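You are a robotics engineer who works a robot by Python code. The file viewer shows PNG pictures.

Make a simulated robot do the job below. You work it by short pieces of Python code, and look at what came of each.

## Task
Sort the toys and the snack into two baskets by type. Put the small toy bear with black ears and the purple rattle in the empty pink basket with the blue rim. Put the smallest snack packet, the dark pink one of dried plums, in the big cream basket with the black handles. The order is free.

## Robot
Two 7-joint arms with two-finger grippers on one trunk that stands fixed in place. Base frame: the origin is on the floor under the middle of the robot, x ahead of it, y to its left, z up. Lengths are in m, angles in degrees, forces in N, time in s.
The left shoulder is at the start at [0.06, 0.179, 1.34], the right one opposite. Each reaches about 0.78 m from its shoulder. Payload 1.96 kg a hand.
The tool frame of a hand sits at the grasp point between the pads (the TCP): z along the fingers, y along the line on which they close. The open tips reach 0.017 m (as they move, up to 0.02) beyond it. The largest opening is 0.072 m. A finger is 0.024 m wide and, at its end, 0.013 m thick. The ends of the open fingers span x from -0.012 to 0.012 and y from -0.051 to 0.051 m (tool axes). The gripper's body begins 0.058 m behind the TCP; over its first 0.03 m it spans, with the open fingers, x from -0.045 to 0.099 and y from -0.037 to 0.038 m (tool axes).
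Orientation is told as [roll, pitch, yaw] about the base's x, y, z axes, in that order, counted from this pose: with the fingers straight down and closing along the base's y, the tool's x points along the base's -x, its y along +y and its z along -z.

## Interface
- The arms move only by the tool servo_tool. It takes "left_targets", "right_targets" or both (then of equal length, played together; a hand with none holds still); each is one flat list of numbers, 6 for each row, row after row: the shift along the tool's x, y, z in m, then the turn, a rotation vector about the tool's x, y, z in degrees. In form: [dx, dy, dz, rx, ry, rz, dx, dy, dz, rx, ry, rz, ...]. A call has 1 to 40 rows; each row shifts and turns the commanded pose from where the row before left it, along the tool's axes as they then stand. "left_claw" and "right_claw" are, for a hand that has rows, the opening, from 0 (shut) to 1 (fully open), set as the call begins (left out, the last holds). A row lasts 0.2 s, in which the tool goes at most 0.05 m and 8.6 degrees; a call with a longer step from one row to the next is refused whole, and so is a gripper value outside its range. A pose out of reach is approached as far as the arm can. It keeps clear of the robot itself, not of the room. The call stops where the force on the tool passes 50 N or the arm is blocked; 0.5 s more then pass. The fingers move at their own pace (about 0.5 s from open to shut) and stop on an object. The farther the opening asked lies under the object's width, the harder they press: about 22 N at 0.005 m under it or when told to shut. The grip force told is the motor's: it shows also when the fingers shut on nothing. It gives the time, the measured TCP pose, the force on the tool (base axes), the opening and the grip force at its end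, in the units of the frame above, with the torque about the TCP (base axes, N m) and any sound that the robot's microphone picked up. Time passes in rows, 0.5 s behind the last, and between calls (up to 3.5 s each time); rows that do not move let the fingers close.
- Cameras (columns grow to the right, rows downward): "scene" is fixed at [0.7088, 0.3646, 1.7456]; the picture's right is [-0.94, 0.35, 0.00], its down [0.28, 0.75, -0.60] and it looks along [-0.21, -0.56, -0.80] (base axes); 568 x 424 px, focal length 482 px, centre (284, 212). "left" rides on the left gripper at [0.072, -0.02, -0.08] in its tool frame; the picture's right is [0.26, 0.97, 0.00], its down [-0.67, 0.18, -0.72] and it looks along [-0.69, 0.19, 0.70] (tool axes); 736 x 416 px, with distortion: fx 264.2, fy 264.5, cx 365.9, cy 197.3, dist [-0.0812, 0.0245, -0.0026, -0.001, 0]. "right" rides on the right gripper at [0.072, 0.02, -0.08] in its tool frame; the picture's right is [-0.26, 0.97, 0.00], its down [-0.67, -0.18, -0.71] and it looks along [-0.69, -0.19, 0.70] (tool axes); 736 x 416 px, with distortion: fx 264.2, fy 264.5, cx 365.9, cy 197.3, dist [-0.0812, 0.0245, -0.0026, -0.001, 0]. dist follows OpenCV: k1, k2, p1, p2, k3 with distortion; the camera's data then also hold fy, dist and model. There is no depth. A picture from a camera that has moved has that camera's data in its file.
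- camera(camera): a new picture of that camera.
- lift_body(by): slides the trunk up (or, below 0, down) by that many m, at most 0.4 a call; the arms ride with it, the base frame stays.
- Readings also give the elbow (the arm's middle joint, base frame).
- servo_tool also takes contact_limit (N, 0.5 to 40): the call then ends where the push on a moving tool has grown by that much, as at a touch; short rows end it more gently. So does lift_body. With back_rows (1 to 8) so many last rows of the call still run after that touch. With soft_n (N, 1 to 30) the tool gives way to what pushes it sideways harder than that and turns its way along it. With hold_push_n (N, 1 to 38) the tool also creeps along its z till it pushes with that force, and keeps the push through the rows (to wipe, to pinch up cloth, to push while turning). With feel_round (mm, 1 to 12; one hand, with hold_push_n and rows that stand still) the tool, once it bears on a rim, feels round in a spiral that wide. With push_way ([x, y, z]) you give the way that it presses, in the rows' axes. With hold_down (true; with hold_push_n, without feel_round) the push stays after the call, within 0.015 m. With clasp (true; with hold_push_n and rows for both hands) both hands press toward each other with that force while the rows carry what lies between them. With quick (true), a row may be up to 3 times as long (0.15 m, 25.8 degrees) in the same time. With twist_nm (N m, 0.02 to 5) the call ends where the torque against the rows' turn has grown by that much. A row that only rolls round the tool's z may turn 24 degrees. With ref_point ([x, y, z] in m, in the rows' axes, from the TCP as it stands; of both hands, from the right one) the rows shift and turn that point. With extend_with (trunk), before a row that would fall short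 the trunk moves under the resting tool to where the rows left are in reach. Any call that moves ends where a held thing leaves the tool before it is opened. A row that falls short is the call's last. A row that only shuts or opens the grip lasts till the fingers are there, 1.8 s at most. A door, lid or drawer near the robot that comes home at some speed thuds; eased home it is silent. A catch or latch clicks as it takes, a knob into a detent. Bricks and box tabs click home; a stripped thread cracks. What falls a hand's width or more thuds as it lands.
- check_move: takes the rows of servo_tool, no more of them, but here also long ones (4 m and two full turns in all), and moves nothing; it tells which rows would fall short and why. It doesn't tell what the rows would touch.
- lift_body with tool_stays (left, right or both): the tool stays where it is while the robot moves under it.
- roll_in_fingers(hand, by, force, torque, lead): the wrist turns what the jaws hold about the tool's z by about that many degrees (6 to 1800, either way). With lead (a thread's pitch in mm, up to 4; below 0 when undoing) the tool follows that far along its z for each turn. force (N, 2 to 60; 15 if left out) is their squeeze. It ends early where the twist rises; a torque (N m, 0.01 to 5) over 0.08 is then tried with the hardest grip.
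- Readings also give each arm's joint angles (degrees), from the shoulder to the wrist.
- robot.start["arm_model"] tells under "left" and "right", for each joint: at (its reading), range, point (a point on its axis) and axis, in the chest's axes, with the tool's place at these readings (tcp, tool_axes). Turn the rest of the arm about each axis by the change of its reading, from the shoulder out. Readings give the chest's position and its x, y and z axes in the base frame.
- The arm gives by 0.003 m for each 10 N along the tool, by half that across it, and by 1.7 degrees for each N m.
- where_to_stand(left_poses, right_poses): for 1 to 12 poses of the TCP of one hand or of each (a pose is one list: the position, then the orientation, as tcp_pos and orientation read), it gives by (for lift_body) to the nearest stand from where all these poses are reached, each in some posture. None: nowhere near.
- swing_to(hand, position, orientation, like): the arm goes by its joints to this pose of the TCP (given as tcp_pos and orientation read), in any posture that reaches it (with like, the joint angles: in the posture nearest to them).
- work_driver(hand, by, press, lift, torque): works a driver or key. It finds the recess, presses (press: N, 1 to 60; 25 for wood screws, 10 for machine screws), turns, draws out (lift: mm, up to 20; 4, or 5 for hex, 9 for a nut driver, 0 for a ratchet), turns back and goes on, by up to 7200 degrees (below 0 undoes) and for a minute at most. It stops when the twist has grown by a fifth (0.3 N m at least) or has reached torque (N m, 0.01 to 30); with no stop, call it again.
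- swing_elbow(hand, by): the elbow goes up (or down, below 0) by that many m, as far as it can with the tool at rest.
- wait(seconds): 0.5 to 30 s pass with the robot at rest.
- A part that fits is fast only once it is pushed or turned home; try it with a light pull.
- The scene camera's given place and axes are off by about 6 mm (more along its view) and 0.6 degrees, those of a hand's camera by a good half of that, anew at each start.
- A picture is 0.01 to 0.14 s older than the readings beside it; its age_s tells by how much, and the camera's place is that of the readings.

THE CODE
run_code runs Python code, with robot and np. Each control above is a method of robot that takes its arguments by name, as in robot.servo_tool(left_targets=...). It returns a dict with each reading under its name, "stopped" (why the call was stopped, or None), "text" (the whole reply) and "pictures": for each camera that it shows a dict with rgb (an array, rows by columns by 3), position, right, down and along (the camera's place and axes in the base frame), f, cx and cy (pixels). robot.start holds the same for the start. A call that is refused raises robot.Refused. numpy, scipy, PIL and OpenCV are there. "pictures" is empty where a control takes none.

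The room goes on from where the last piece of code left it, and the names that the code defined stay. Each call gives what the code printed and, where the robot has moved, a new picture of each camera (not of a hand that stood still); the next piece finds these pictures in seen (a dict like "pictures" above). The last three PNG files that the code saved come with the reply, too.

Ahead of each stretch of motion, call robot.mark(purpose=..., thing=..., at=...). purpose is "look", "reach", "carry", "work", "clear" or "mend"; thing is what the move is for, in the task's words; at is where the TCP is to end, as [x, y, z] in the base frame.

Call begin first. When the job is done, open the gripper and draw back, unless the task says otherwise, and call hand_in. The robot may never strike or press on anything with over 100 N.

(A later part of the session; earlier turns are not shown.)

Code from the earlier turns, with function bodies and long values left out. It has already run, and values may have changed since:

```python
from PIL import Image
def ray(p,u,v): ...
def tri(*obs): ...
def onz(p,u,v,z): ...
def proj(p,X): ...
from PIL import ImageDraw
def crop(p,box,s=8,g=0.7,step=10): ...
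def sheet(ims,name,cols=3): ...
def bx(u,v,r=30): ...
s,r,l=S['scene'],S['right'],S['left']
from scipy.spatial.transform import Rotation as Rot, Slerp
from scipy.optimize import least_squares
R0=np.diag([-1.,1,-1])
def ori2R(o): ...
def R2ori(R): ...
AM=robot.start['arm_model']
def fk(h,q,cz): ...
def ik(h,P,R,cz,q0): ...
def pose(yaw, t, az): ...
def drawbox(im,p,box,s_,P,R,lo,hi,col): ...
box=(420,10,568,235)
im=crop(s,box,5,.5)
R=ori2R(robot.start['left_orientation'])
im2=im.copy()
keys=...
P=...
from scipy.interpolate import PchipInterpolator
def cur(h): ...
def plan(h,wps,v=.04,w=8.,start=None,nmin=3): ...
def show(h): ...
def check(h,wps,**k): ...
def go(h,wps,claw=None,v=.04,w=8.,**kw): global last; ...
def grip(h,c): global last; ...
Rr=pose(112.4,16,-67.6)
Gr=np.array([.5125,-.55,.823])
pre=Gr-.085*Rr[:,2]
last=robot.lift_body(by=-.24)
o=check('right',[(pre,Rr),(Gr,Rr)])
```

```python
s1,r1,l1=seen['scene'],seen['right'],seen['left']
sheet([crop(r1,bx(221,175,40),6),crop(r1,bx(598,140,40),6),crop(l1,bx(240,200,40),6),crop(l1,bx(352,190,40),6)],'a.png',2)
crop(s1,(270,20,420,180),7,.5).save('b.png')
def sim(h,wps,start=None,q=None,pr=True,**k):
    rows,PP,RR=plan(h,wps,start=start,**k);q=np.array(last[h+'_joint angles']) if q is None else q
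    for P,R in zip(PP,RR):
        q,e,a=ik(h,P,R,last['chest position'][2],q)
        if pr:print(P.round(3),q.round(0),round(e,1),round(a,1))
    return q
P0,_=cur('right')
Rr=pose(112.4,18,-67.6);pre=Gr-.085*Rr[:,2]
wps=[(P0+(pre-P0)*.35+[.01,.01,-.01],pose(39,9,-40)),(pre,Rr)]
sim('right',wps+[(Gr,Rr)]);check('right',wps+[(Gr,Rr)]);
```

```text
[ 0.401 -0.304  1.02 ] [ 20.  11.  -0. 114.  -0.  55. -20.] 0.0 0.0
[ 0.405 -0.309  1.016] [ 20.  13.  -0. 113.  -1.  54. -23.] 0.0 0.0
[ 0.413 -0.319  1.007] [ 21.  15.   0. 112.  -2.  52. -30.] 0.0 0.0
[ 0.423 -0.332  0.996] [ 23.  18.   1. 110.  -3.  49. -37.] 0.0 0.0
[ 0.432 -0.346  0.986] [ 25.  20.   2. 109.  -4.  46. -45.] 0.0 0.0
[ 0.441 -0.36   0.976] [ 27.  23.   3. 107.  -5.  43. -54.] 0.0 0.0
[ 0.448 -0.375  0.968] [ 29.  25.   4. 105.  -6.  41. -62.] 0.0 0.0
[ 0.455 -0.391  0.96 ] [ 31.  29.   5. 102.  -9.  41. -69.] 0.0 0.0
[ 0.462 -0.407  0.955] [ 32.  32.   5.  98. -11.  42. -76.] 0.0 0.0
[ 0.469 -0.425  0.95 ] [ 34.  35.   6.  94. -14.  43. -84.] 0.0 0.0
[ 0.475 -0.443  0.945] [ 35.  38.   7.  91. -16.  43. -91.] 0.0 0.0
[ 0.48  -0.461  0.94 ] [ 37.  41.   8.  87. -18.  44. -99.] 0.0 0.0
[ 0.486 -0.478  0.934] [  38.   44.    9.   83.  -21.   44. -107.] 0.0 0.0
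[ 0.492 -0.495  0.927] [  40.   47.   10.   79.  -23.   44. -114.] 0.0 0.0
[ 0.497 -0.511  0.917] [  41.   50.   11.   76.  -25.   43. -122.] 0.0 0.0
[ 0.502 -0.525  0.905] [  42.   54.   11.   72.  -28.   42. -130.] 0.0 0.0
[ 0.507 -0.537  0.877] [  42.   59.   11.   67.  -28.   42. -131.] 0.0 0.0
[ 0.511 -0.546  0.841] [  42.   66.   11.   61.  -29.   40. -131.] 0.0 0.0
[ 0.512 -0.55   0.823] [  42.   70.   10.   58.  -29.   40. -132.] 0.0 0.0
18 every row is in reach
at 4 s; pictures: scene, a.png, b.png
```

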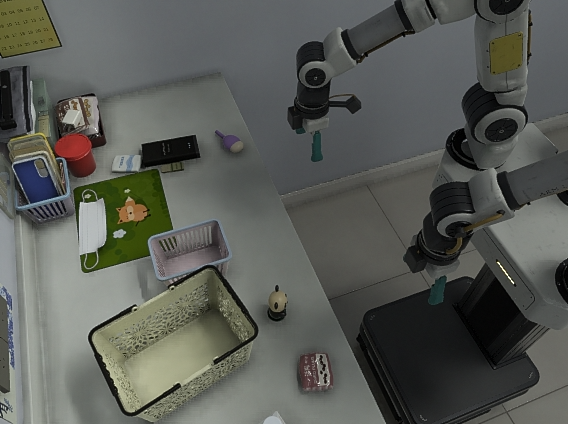

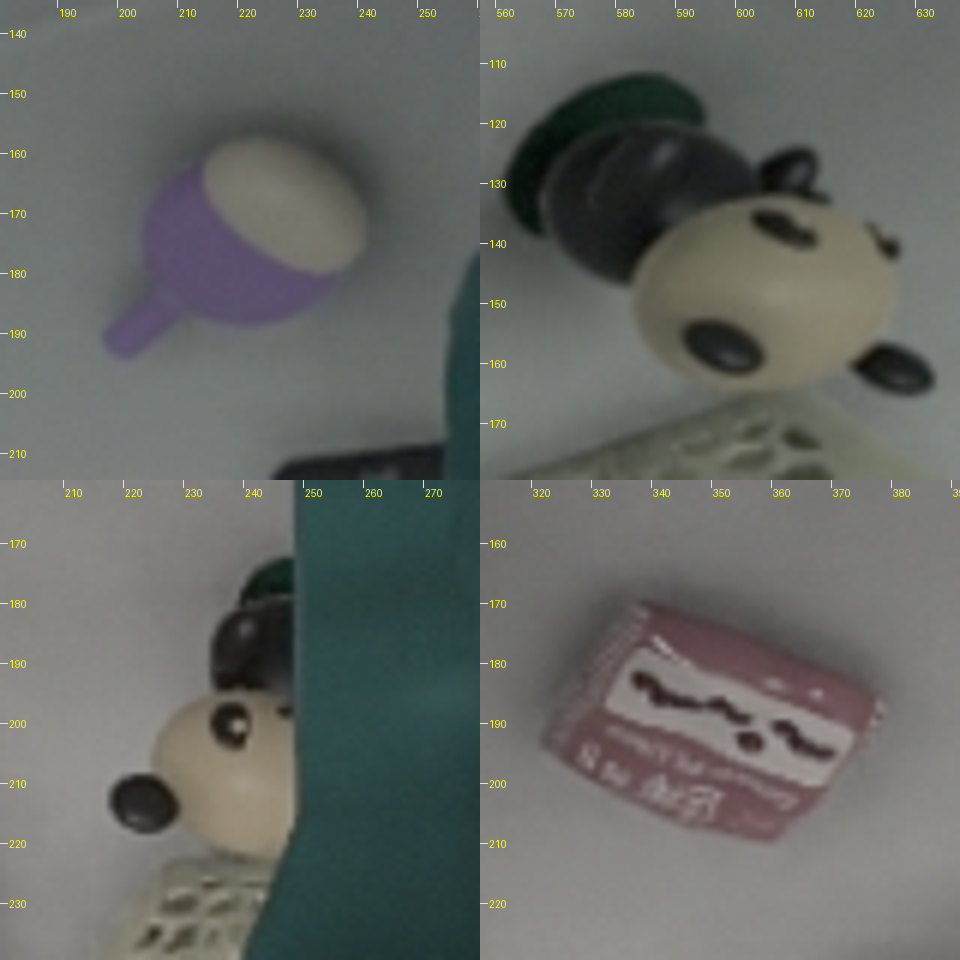

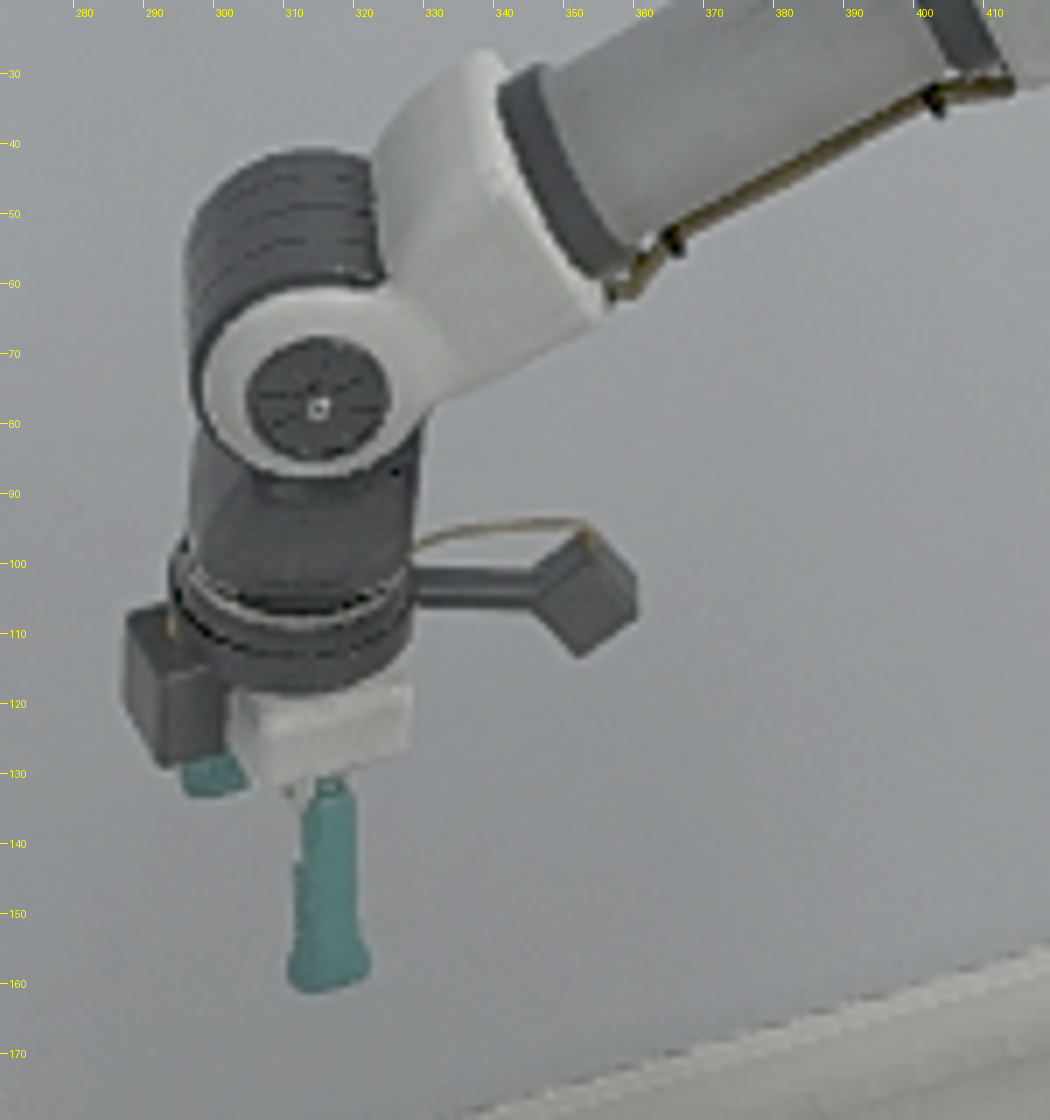

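```python
print('rattle',tri((r,266.3,98.3),(r1,222.7,173)),tri((s,232.3,143),(r,266.3,98.3),(r1,222.7,173)))
print('tip',tri((r,246.7,116.5),(r1,199.5,192.3)))
go('right',wps)
print(last['pictures'].keys())
```

```text
rattle (array([ 0.5108, -0.5488,  0.8132]), [0.0003, 0.0003]) (array([ 0.5122, -0.5516,  0.8144]), [0.0063, 0.0034, 0.003])
tip (array([ 0.5371, -0.6146,  0.8102]), [0.0004, 0.0004])
{'stopped': None, 'clock': 7.9, 'tcp_pos': [0.5018, -0.5237, 0.9048], 'orientation': [-0.1, 18.2, 112.1], 'contact_force': [1.1, -0.5, -0.6], 'moment': [-0.03, 0.01, 0.0], 'width': 0.0719, 'gripper_force': 0.0, 'joint angles': [41.8, 52.7, 11.1, 73.4, -27.8, 41.7, -129.4], 'elbow': [0.2419, -0.3298, 1.2367], 'chest position': [0.0015, -0.0017, 1.0992]}
err [-0.0007  0.002   0.001 ] 0.35
dict_keys([])
at 8 s; pictures: scene, right
```

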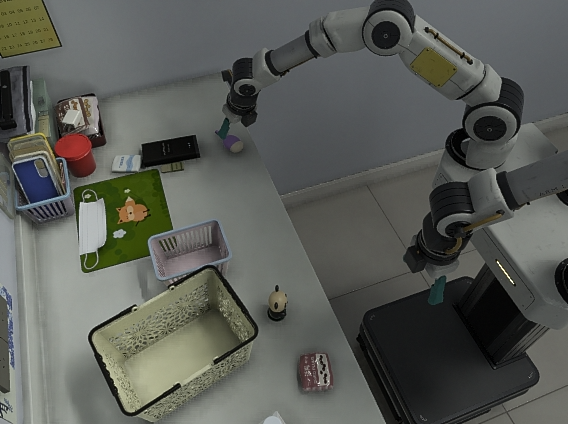

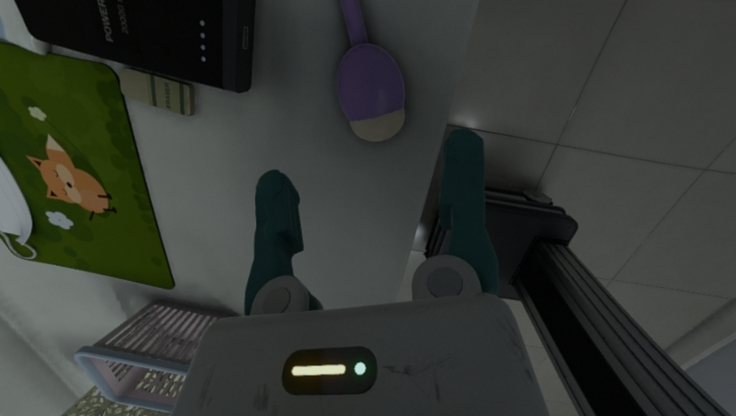

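```python
s2,r2=seen['scene'],seen['right']
sheet([crop(r2,(300,0,450,150),6,.6),crop(r2,(60,265,240,416),5,.6)],'a.png',2)
print('ball',tri((r,266.3,98.3),(r1,222.7,173),(r2,371.5,92)))
print('neck',tri((r,256,108),(r1,209,185),(r2,359.5,44)))
print('mat c1',tri((r,312.5,168),(r2,113,66)),tri((r,406,151),(r1,421,227),(r2,175,289)))
print('fox',tri((r,363,183),(r1,362,260),(r2,72,184)))
```

```text
ball (array([ 0.5104, -0.5485,  0.8136]), [0.0005, 0.0001, 0.0005])
neck (array([ 0.5204, -0.5764,  0.8218]), [0.0006, 0.0008, 0.0004])
mat c1 (array([ 0.7262, -0.5393,  0.7906]), [0.0018, 0.0018]) (array([ 0.7265, -0.2876,  0.8017]), [0.0041, 0.0016, 0.0052])
fox (array([ 0.8042, -0.4214,  0.8028]), [0.0015, 0.0031, 0.0045])
at 8 s; pictures: a.png
```

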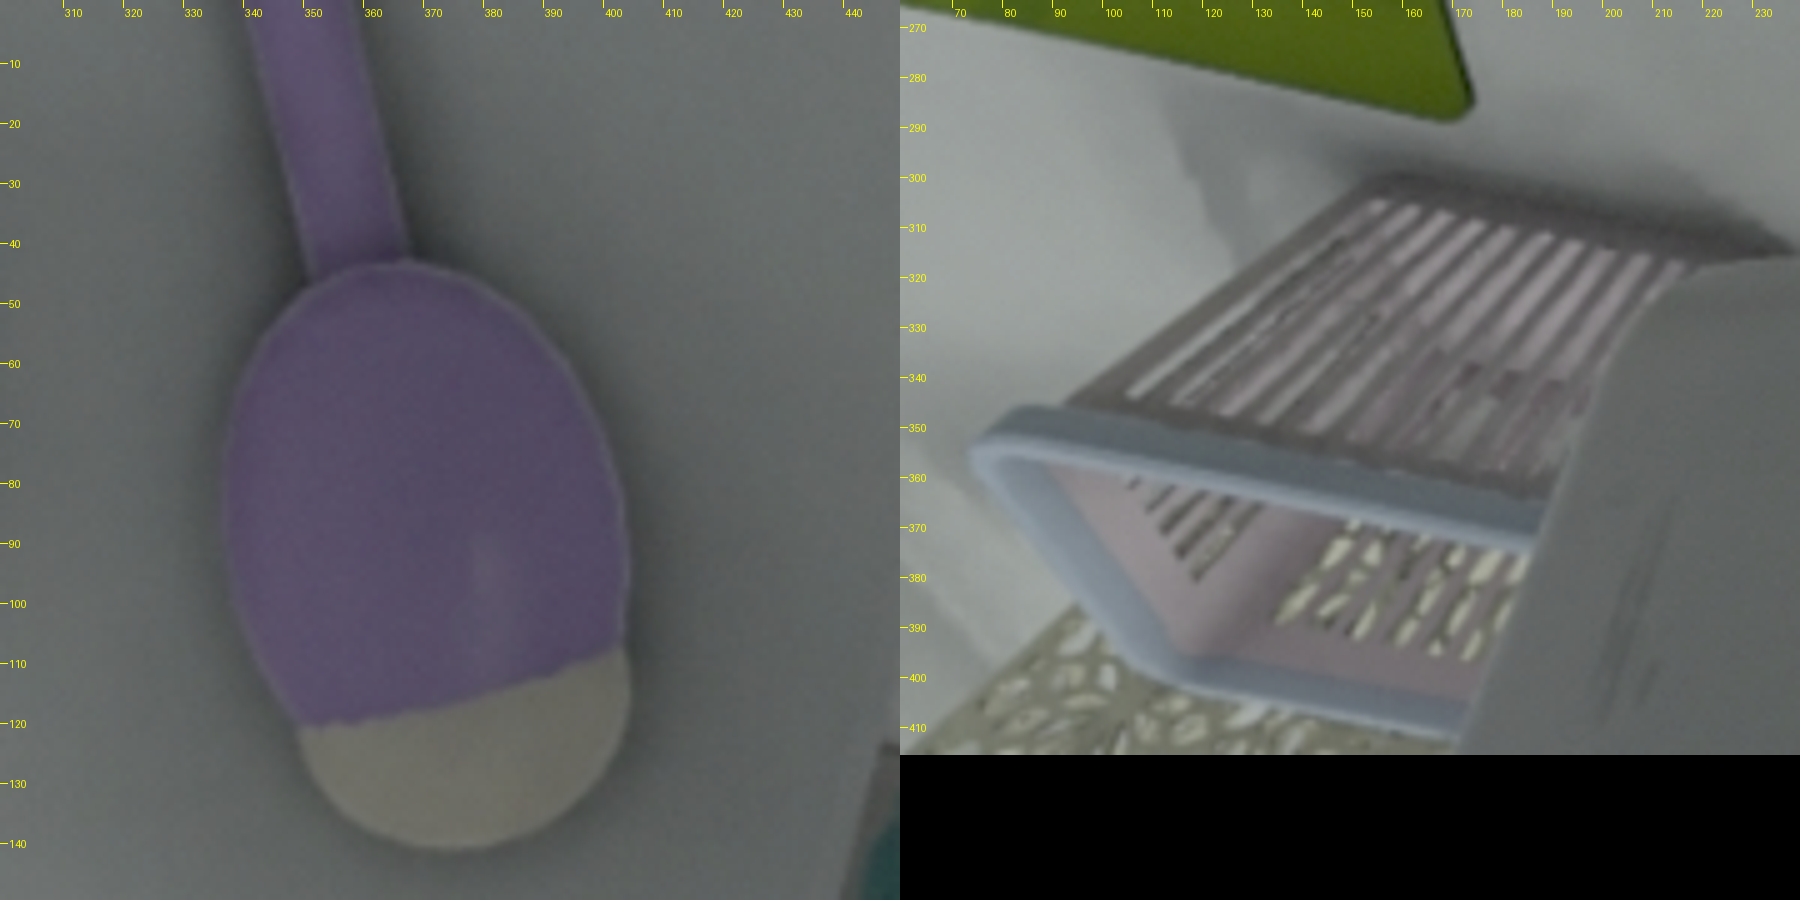

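```python
sheet([crop(s,(70,160,180,275),7),crop(r,(305,130,420,230),7),crop(l,(65,110,205,210),6),crop(r2,(0,35,185,300),3)],'a.png',2)
sheet([crop(s,(110,120,210,180),8),crop(r,(250,120,330,200),8),crop(l,(0,50,100,140),8),crop(r2,(110,0,270,125),5)],'b.png',2)
sheet([crop(r,(475,90,600,230),6),crop(r1,(515,160,736,330),4),crop(r1,(295,180,520,300),4),crop(l1,(70,180,240,330),5)],'c.png',2)
```

```text
at 8 s; pictures: a.png, b.png, c.png
```

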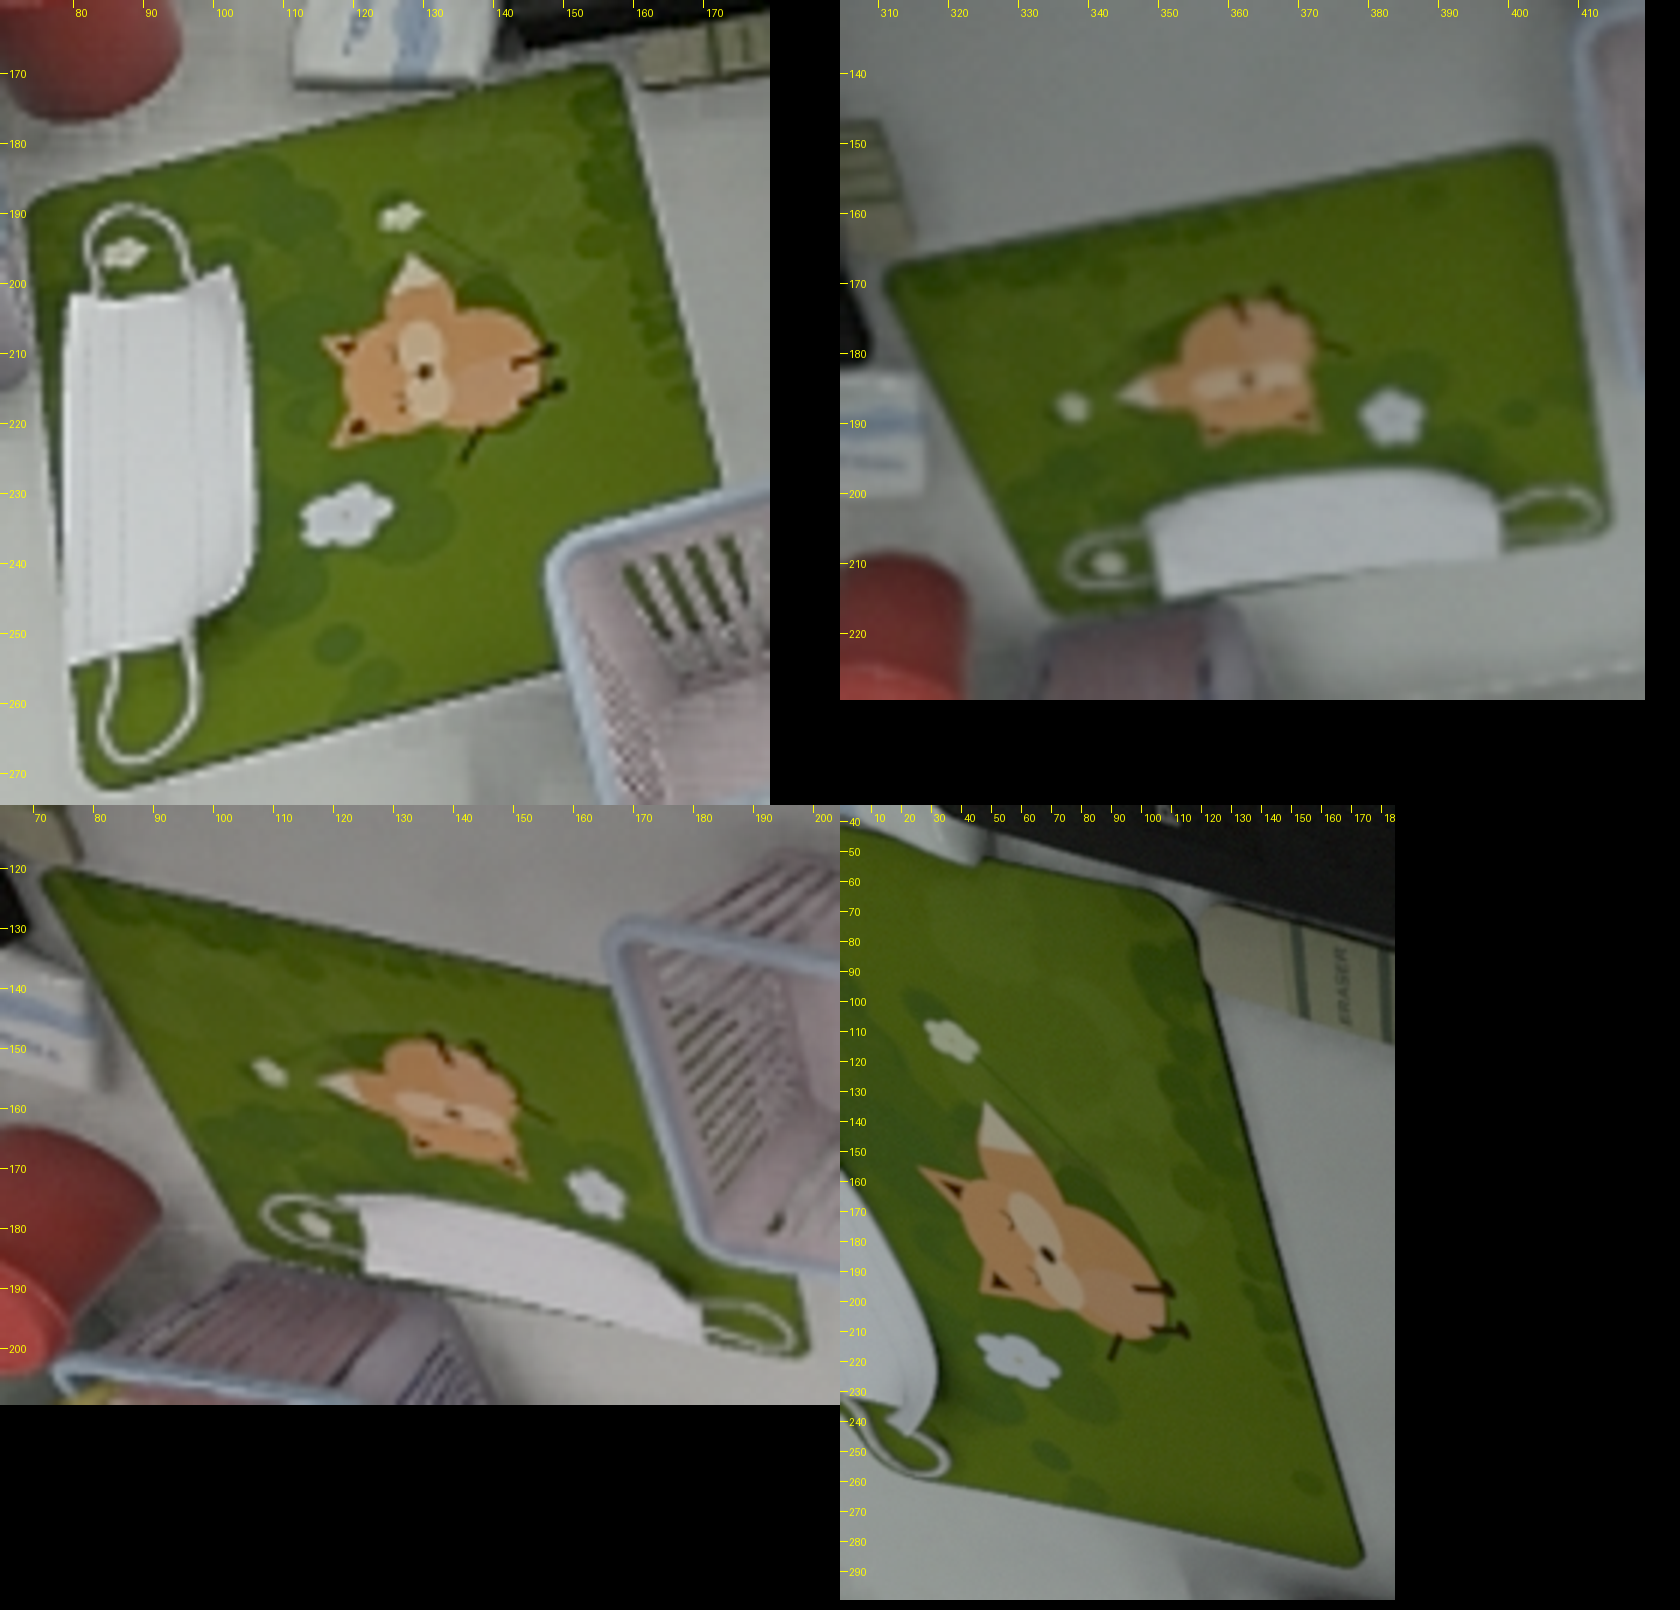

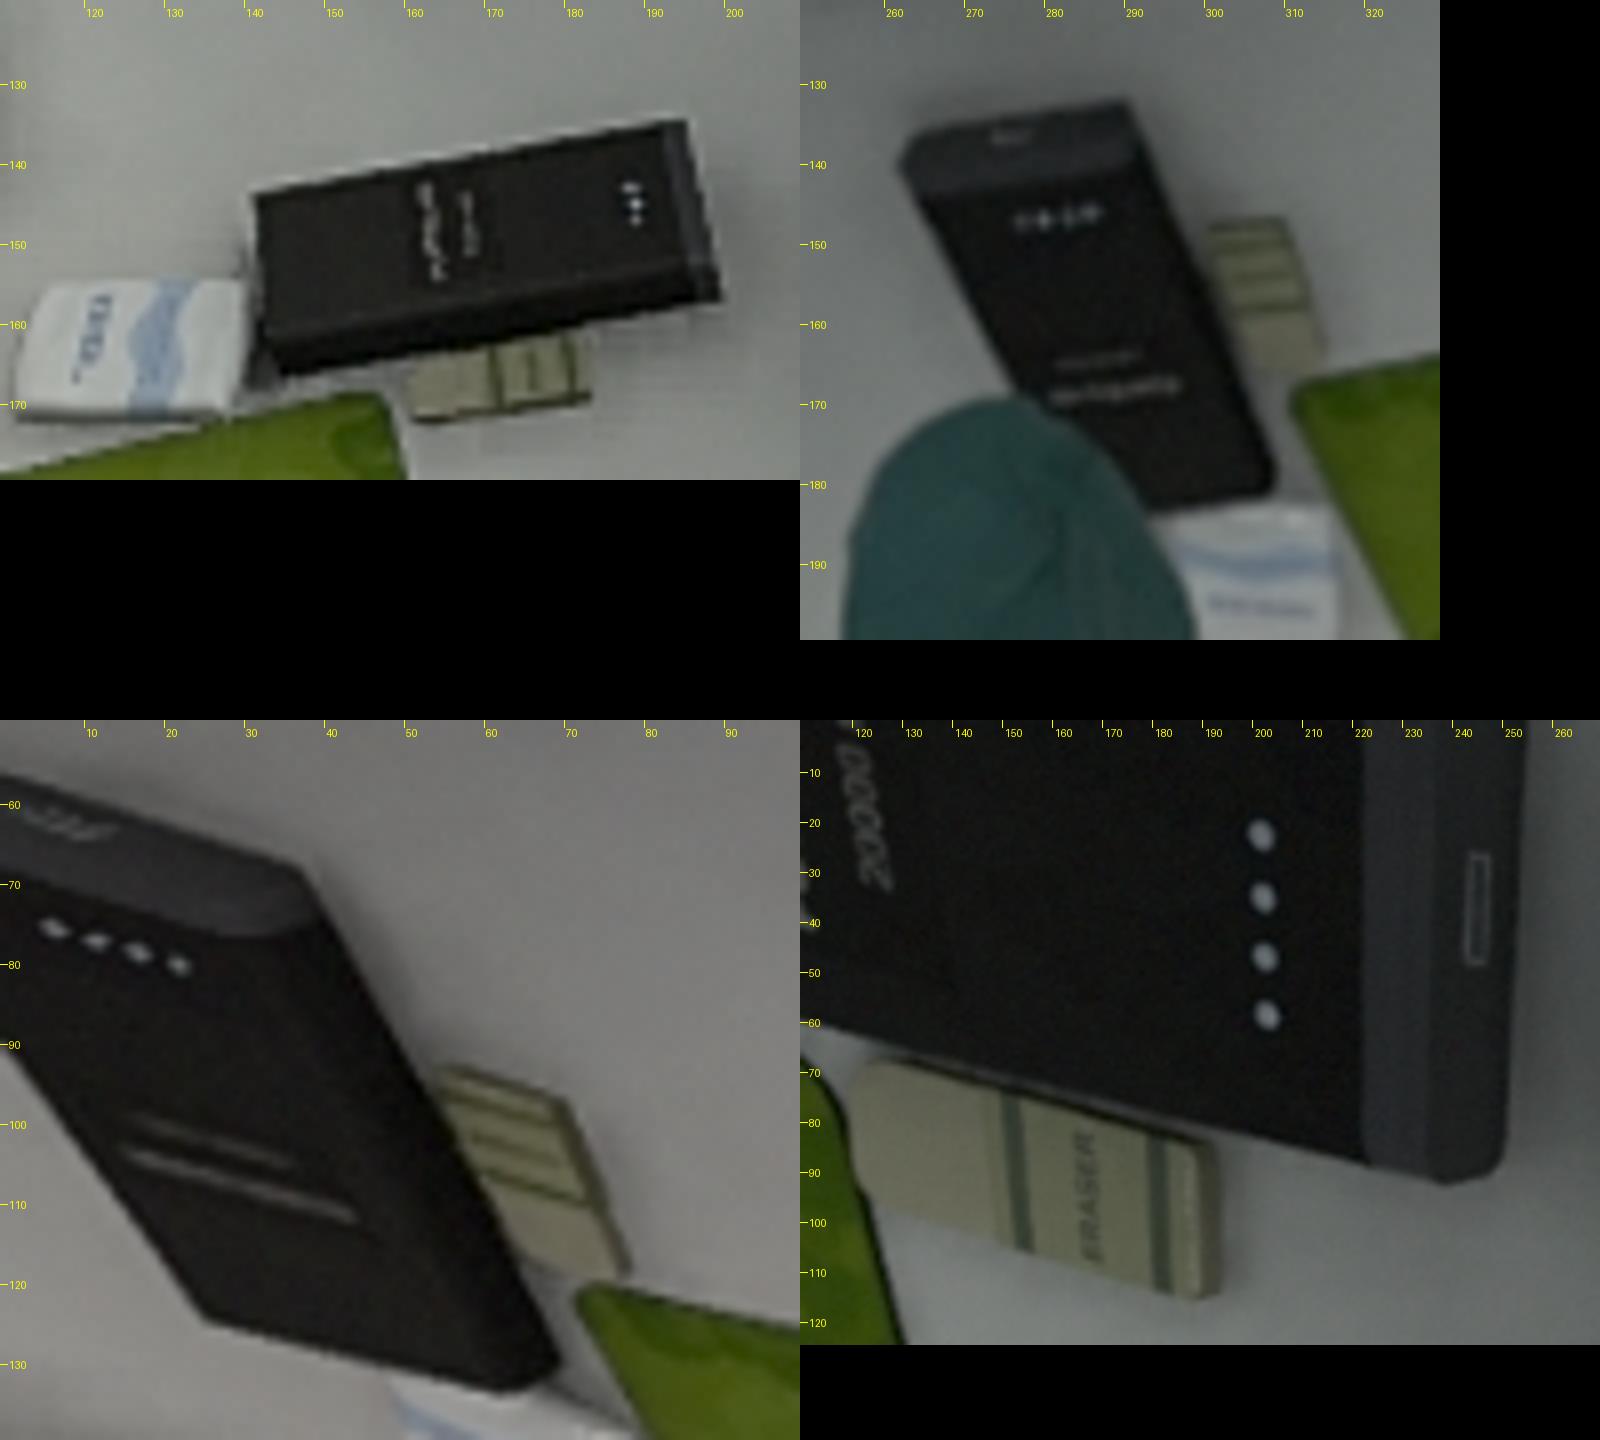

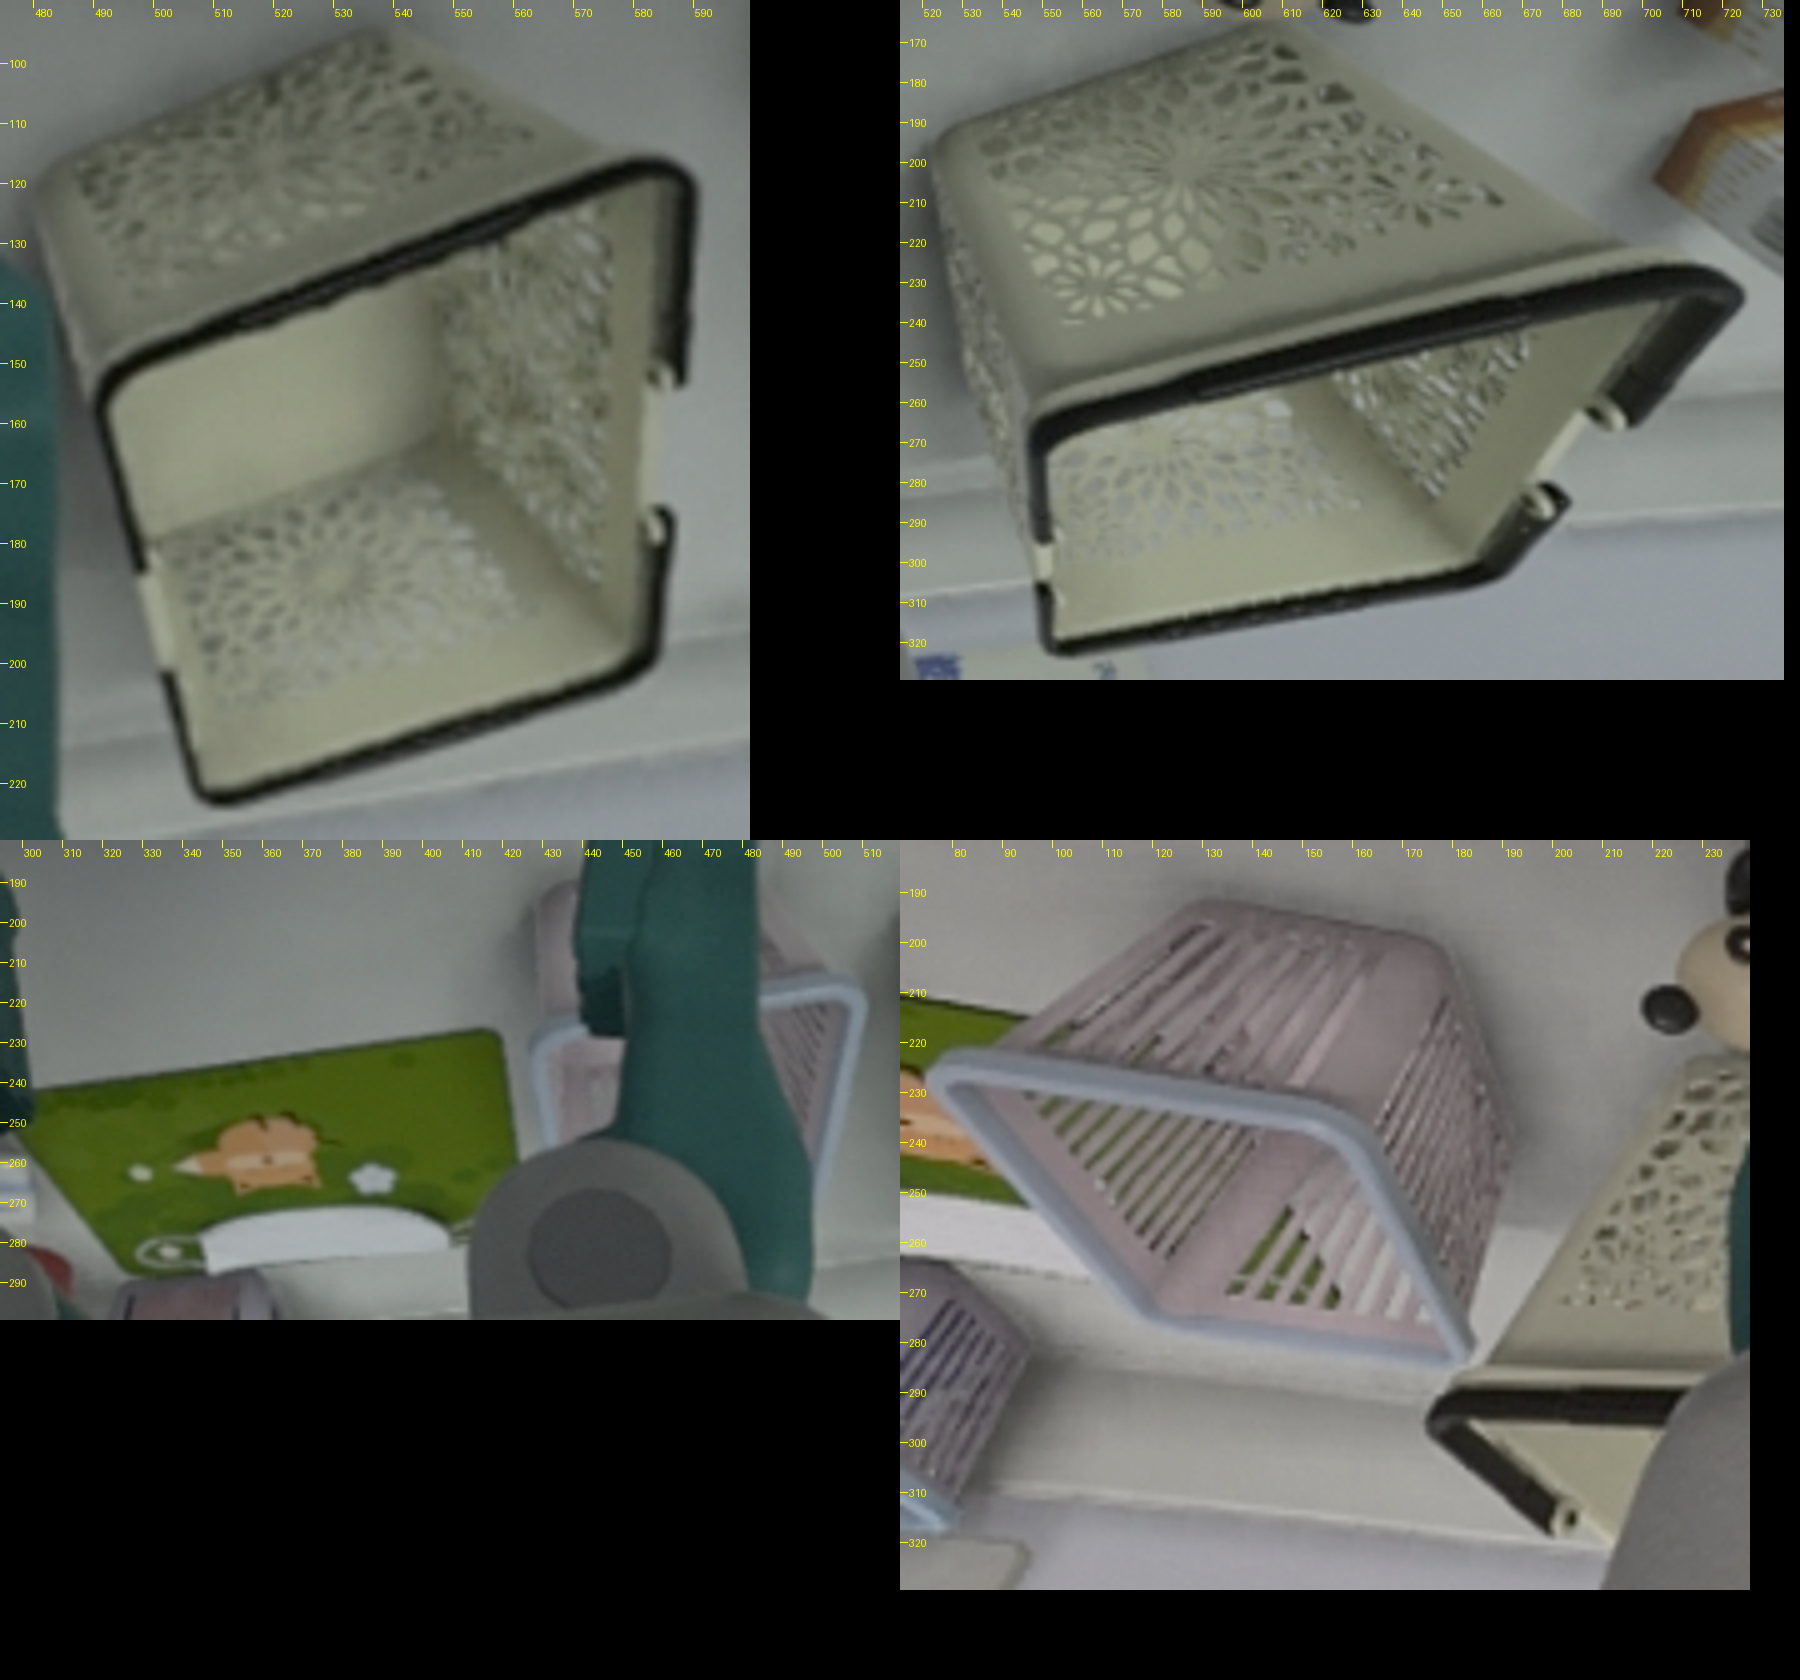

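```python
PIC={'s':s,'r':r,'l':l,'r1':r1,'l1':l1,'r2':r2}
OBS={
'nose':{'s':(130.2,212.6),'r':(362.8,183.8),'l':(140,160.8),'r2':(68.8,184.2),'r1':(361.5,259.5)},
'fl1':{'s':(126.6,190.4),'r':(337.8,187.7),'l':(109.5,154),'r2':(36.8,112.8),'r1':(329.5,262.7)},
'fl2':{'s':(118.9,233.1),'r':(383.4,189.1),'l':(164,174.3),'r2':(59,219.5),'r1':(387.8,264.3)},
'fl3':{'s':(87.2,195.6),'r':(342.9,210.1),'l':(117,179.2),'r1':(336.8,282.4)},
'led1':{'r':(277.2,147.2),'l':(6.2,75.5),'r2':(201.7,22.5)},
'led4':{'s':(189.1,146.9),'r':(286.1,146),'l':(21.8,80.1),'r2':(202.9,58.6)},
'ear1':{'s':(276.5,287.7),'r':(515,73.6),'r1':(598,157.3),'l1':(223.4,213.3)},
'ear2':{'s':(275.7,305),'r':(534.3,77),'r1':(626.3,161)},
'head':{'s':(277.3,300.5),'r':(521.5,69.8),'r1':(605,148)},
'dot':{'s':(320.8,371.9),'r':(605.2,22.2),'l':(358.1,112.7),'l1':(356.4,193)},
'ball':{'s':(232.5,143.2),'r':(266.5,98.3),'r1':(222.7,173),'r2':(371,92.5)},
'h1':{'s':(171.7,287.7),'l1':(203.6,315.2)},
'base':{'s':(276.3,312.5),'r':(509.5,61.5),'l':(284.5,108)},
}
def corr(p,x,y=None):
    C=np.array([p['right'],p['down'],p['along']]).T
    q=dict(p);q['position']=np.array(p['position'])+C@x[:3];C2=C@Rot.from_rotvec(x[3:6]).as_matrix()
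    q['right'],q['down'],q['along']=C2.T
    return q if y is None else corr(q,y)
def ba():
    global CAL,CP,PT
    names=list(OBS);pk=[k for k in PIC if k!='s']
    X0=np.array([tri(*[(PIC[k],*uv) for k,uv in OBS[n].items()])[0] for n in names])
    def un(x):
        cal={c:x[6*i:6*i+6] for i,c in enumerate('srl')}
        e=x[18:18+6*len(pk)].reshape(-1,6)
        cp={k:corr(PIC[k],cal[k[0]],None if k=='s' else e[pk.index(k)]) for k in PIC}
        return cal,e,cp,x[18+6*len(pk):].reshape(-1,3)
    def f(x):
        cal,e,cp,X=un(x);o=[]
        for n,P in zip(names,X):
            for k,uv in OBS[n].items():o+=list((proj(cp[k],P)-uv)/(1. if n in('ball','base','head') else .35))
        o+=list(cal['s']/[.004,.004,.008,.007,.007,.007])
        for c in 'rl':o+=list(cal[c]/[.002,.002,.004,.004,.004,.004])
        o+=list((e/[.0007,.0007,.0007,.002,.002,.002]).ravel())
        o+=list((X[1:4,2]-X[0,2])/.0005)
        return np.array(o)
    o=least_squares(f,np.r_[np.zeros(18+6*len(pk)),X0.ravel()],x_scale=.003)
    CAL,e,CP,X=un(o.x);PT=dict(zip(names,X))
    sd=np.sqrt(np.diag(np.linalg.inv(o.jac.T@o.jac)))[18+6*len(pk):].reshape(-1,3)
    print('cost',o.cost,len(o.fun)-len(o.x));print({k:v.round(4) for k,v in CAL.items()});print(e.round(4))
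    for n,P,d in zip(names,X,sd):print(n,P.round(4),d.round(4))
ba()
def rr_sd(P,x):
    c,s_=np.cos(x[3]),np.sin(x[3]);d=P[:2]-x[:2];u=np.abs([c*d[0]+s_*d[1],-s_*d[0]+c*d[1]])-(x[4:6]-x[6])
    return np.linalg.norm(np.maximum(u,0))+min(max(u),0)-x[6]
def fitrim(pts,x0):
    def f(x):
        o=[]
        for k,L in pts.items():
            for uv in L:
                a,d=ray(CP[k],*uv);o.append(rr_sd(a+d*(x[2]-a[2])/d[2],x)*abs(d[2])**.5)
        return np.r_[o,(x[6]-.013)*.2]
    o=least_squares(f,x0,x_scale=.01);print(o.x.round(4),np.degrees(o.x[3]).round(1),o.fun.std().round(4));return o.x
pinkpts={'s':[(160,233.5),(180,228.3),(205,221.7),(220,226),(228,246),(220,260.7),(195,268.5),(170,277.3),(155,270),(149.5,248)],
'r':[(425,128),(450,123),(411,142),(415.5,172),(430,183.5)],
'l':[(180,131.3),(205,136),(222,150),(226,180),(215,189.3),(190,185.5),(177,170),(169.5,143)],
'l1':[(95,226.5),(140,232.7),(166,250),(178,272),(165,282),(135,278.5),(108,263),(88,241)],
'r1':[(492,218),(508,232),(501.5,258),(430.5,245)],'r2':[(110,356),(170,368),(130,400.5),(165,405.5)]}
PK=fitrim(pinkpts,[.7,-.225,.88,0,.075,.052,.013])
creampts={'s':[(105,321),(125,310.5),(180,280),(200,269.5),(220,274),(252,317),(245,344),(225,355.5),(170,389),(145,404.5),(119,404),(92,346)],
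'r':[(505,146),(570,121),(588,130),(586.5,146),(584.3,190),(570,205.3),(520,220.5),(504.5,211),(495,172)],
'r1':[(565,260),(685,232),(712,247),(668,294),(645,305),(565,319.3),(549,283)],'l1':[(195,291.5),(220,292),(190,307)]}
CR=fitrim(creampts,[.77,-.02,.94,.24,.122,.084,.013])
```

```text
cost 15.945406718895693 62
{'s': array([ 0.0014, -0.001 ,  0.0097, -0.0069,  0.0027,  0.0015]), 'r': array([ 0.0013, -0.0025, -0.0041, -0.    , -0.0006, -0.0043]), 'l': array([-0.0004,  0.0009, -0.002 , -0.0017,  0.0012,  0.0044])}
[[ 0.0001  0.0001 -0.0001 -0.0004 -0.0002 -0.0003]
 [ 0.0003  0.0004  0.0003 -0.0007  0.0021  0.0003]
 [ 0.0002 -0.0004  0.0001  0.0004  0.0008 -0.0013]
 [-0.0003 -0.0003 -0.0003  0.0002 -0.0018  0.0008]
 [-0.0001 -0.0001 -0.0002 -0.     -0.0007  0.0005]]
nose [ 0.8084 -0.4219  0.8002] [0.0017 0.0012 0.0028]
fl1 [ 0.8044 -0.4942  0.8003] [0.0017 0.0012 0.0028]
fl2 [ 0.8434 -0.3706  0.8002] [0.0018 0.0013 0.0028]
fl3 [ 0.8991 -0.5114  0.8002] [0.002  0.0016 0.0028]
led1 [ 0.6215 -0.5808  0.8225] [0.0014 0.0011 0.003 ]
led4 [ 0.6234 -0.5598  0.823 ] [0.0013 0.001  0.0029]
ear1 [ 0.5586 -0.0715  0.871 ] [0.0013 0.0013 0.0023]
ear2 [ 0.573  -0.0363  0.8713] [0.0014 0.0014 0.0023]
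head [ 0.5634 -0.0523  0.8534] [0.0018 0.0018 0.0028]
dot [0.5308 0.1002 0.8161] [0.0016 0.0017 0.0025]
ball [ 0.5103 -0.5518  0.8083] [0.0011 0.0011 0.0031]
h1 [ 0.7512 -0.1043  0.94  ] [0.0017 0.0015 0.0025]
base [ 0.5667 -0.0537  0.7996] [0.0019 0.0018 0.0037]
[ 0.7005 -0.2198  0.8809 -0.0066  0.0776  0.0544  0.013 ] -0.4 0.0013
[ 0.7676 -0.0191  0.9389  0.2339  0.1259  0.086   0.013 ] 13.4 0.0013
at 8 s; pictures: none, as the robot has not moved
```

```python
def ell_res(c,Re,ax,p,uv):
    o,d=ray(p,*uv);o=(Re.T@(o-c))/ax;d=(Re.T@d)/ax;d/=np.linalg.norm(d)
    return (np.linalg.norm(np.cross(o,d))-1)*np.mean(ax)
pur={'r2':[(345,53),(338.5,68),(337,85),(340,103),(346,116),(372,43.5),(386,50),(396,63),(403,82),(404,98)],
'r1':[(210,163.5),(205.3,168.5),(204,174),(205.5,180),(214,187.8),(222,188.7),(230,186.5),(234.5,183)],
'r':[(258,91),(254,97),(253.7,103),(263,111),(270,109.7),(274.5,106)],
's':[(225,135.3),(230,134.3),(236,136.5),(222.5,142),(226,147)]}
cre={'r2':[(352,129),(360,137.5),(373,141),(388,138.5),(400,128),(404.5,115)],'r1':[(218,158.3),(225,157),(233,160),(239.5,166),(241.5,173),(239.5,178)],'r':[(265,85.8),(272,86.5),(277.5,91.5),(279.7,98)],'s':[(242.5,143.5),(241,149),(236,152),(231,151)]}
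def fite(pts,x0):
    def f(x):
        Re=Rot.from_euler('ZY',[x[6],x[7]]).as_matrix()
        return np.r_[[ell_res(x[:3],Re,x[3:6],CP[k],uv)*(1 if k in('r2','r1') else .5) for k,L in pts.items() for uv in L],(x[6]-x0[6])*.003,(x[7]-x0[7])*.003,(x[3]-x0[3])*.05]
    o=least_squares(f,x0,x_scale=.01);print(o.x[:6].round(4),np.degrees(o.x[6:]).round(1),o.fun.std().round(5));return o.x
EP=fite(pur,[.512,-.556,.815,.027,.02,.02,-1.18,.1]);EC=fite(cre,[.506,-.54,.815,.022,.019,.019,-1.18,.1])
tip=tri((CP['r'],246.7,116.5),(CP['r1'],199.5,192.3),(CP['s'],215.3,130.5));print(tip)
print(onz(CP['r2'],349.5,2,.808),onz(CP['r2'],359,42,.809))
```

```text
[ 0.5117 -0.5543  0.8105  0.027   0.0229 -0.0499] [-67.6   5.7] 0.0
[ 0.5053 -0.5396  0.8116  0.0205  0.0208  0.0155] [-64.4  10.3] 0.00034
(array([ 0.5383, -0.6195,  0.8036]), [0.0009, 0.0015, 0.001])
[ 0.5314 -0.6035  0.808 ] [ 0.5226 -0.582   0.809 ]
at 8 s; pictures: none, as the robot has not moved
```

```python
B=np.array([.5097,-.5495,.811]);Gr=B-.0095*Rr[:,2];print(Gr)
robot.mark(purpose='reach',thing='purple rattle',at=Gr.tolist())
go('right',[(Gr,Rr)],v=.022)
P,_=cur('right')
if last['stopped'] is None and np.linalg.norm(P-Gr)<.004 and abs(last['right_contact_force'][2])<4: grip('right',.4)
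```

```text
[ 0.50858131 -0.54678585  0.82003504]
{'stopped': None, 'clock': 9.6, 'tcp_pos': [0.5101, -0.549, 0.8346], 'orientation': [-2.7, 18.7, 111.5], 'contact_force': [-0.7, -6.5, 28.2], 'moment': [0.5, -1.11, -0.22], 'width': 0.0719, 'gripper_force': 0.3, 'joint angles': [43.1, 66.7, 11.0, 62.0, -28.3, 36.9, -131.6], 'elbow': [0.2544, -0.3533, 1.1735], 'chest position': [-0.002, 0.0003, 1.1007]}
err [ 0.0015 -0.0022  0.0146] 2.66
at 10 s; pictures: scene, right
```

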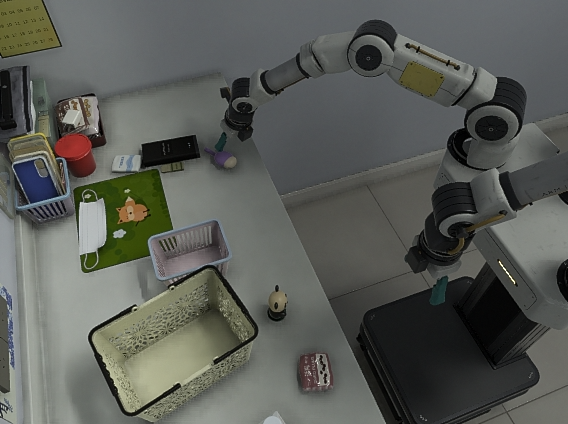

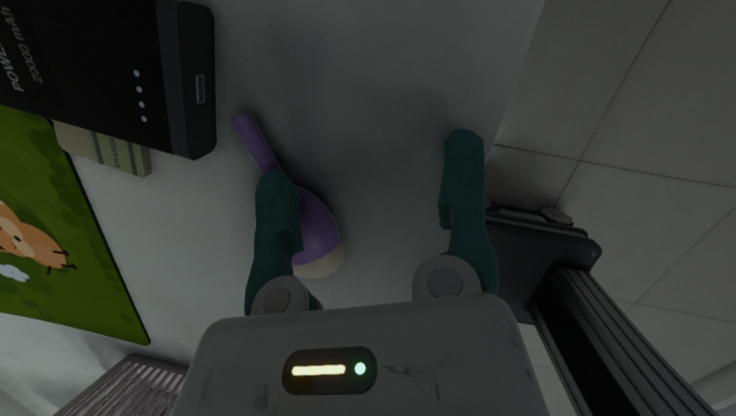

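```python
s3,r3=seen['scene'],seen['right']
P,_=cur('right');up=P+[0,0,.04]
robot.mark(purpose='mend',thing='purple rattle',at=up.tolist())
go('right',[(up,Rr)],v=.02)
```

```text
{'stopped': None, 'clock': 10.9, 'tcp_pos': [0.5104, -0.5469, 0.8615], 'orientation': [2.4, 17.0, 113.4], 'contact_force': [-1.2, -0.6, 0.1], 'moment': [0.0, 0.0, 0.01], 'width': 0.0719, 'gripper_force': 0.1, 'joint angles': [41.4, 63.9, 10.5, 60.9, -28.6, 44.9, -132.4], 'elbow': [0.2608, -0.3455, 1.1877], 'chest position': [0.0023, -0.0021, 1.1001]}
err [ 0.0003  0.0021 -0.0131] 2.51
at 11 s; pictures: scene, right
```

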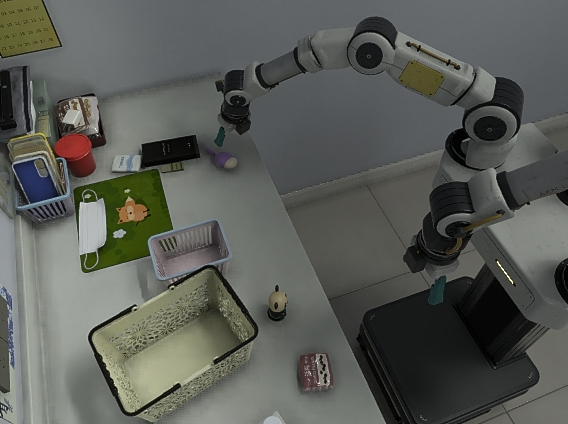

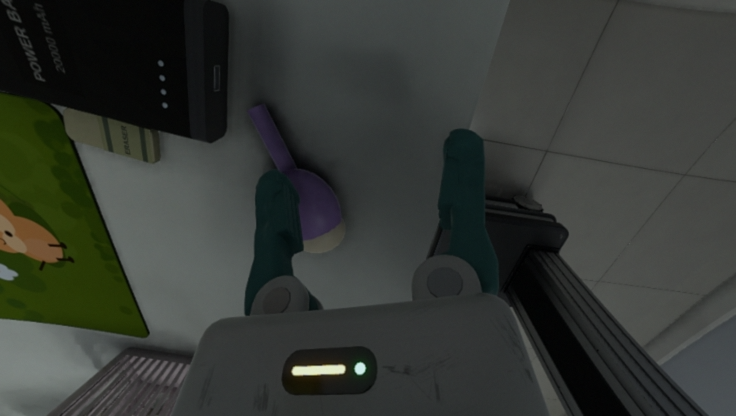

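```python
s4,r4=seen['scene'],seen['right']
CP['r4']=corr(r4,CAL['r']);CP['r3']=corr(r3,CAL['r'])
sheet([crop(r4,(225,95,385,265),5,.6),crop(r3,(215,105,375,285),5,.6),crop(s4,(190,120,260,190),10),crop(s2,(190,120,260,190),10)],'a.png',2)
d=np.abs(s4['rgb'].astype(float)-s1['rgb']).max(2)
Image.fromarray(np.clip(d*3,0,255).astype(np.uint8)).resize((1136,848)).save('b.png')
print(onz(CP['r4'],257,106,.804),onz(CP['r4'],288,171,.808),onz(CP['r3'],241,115,.804),onz(CP['r3'],270,169,.807))
print(proj(CP['r4'],PT['led1']),proj(CP['r4'],PT['led4']))
```

```text
[ 0.5791 -0.5624  0.804 ] [ 0.5587 -0.5252  0.808 ] [ 0.5823 -0.5652  0.804 ] [ 0.5656 -0.5385  0.807 ]
[159.59812226  63.7172172 ] [163.52217792 105.75366619]
at 11 s; pictures: a.png, b.png
```

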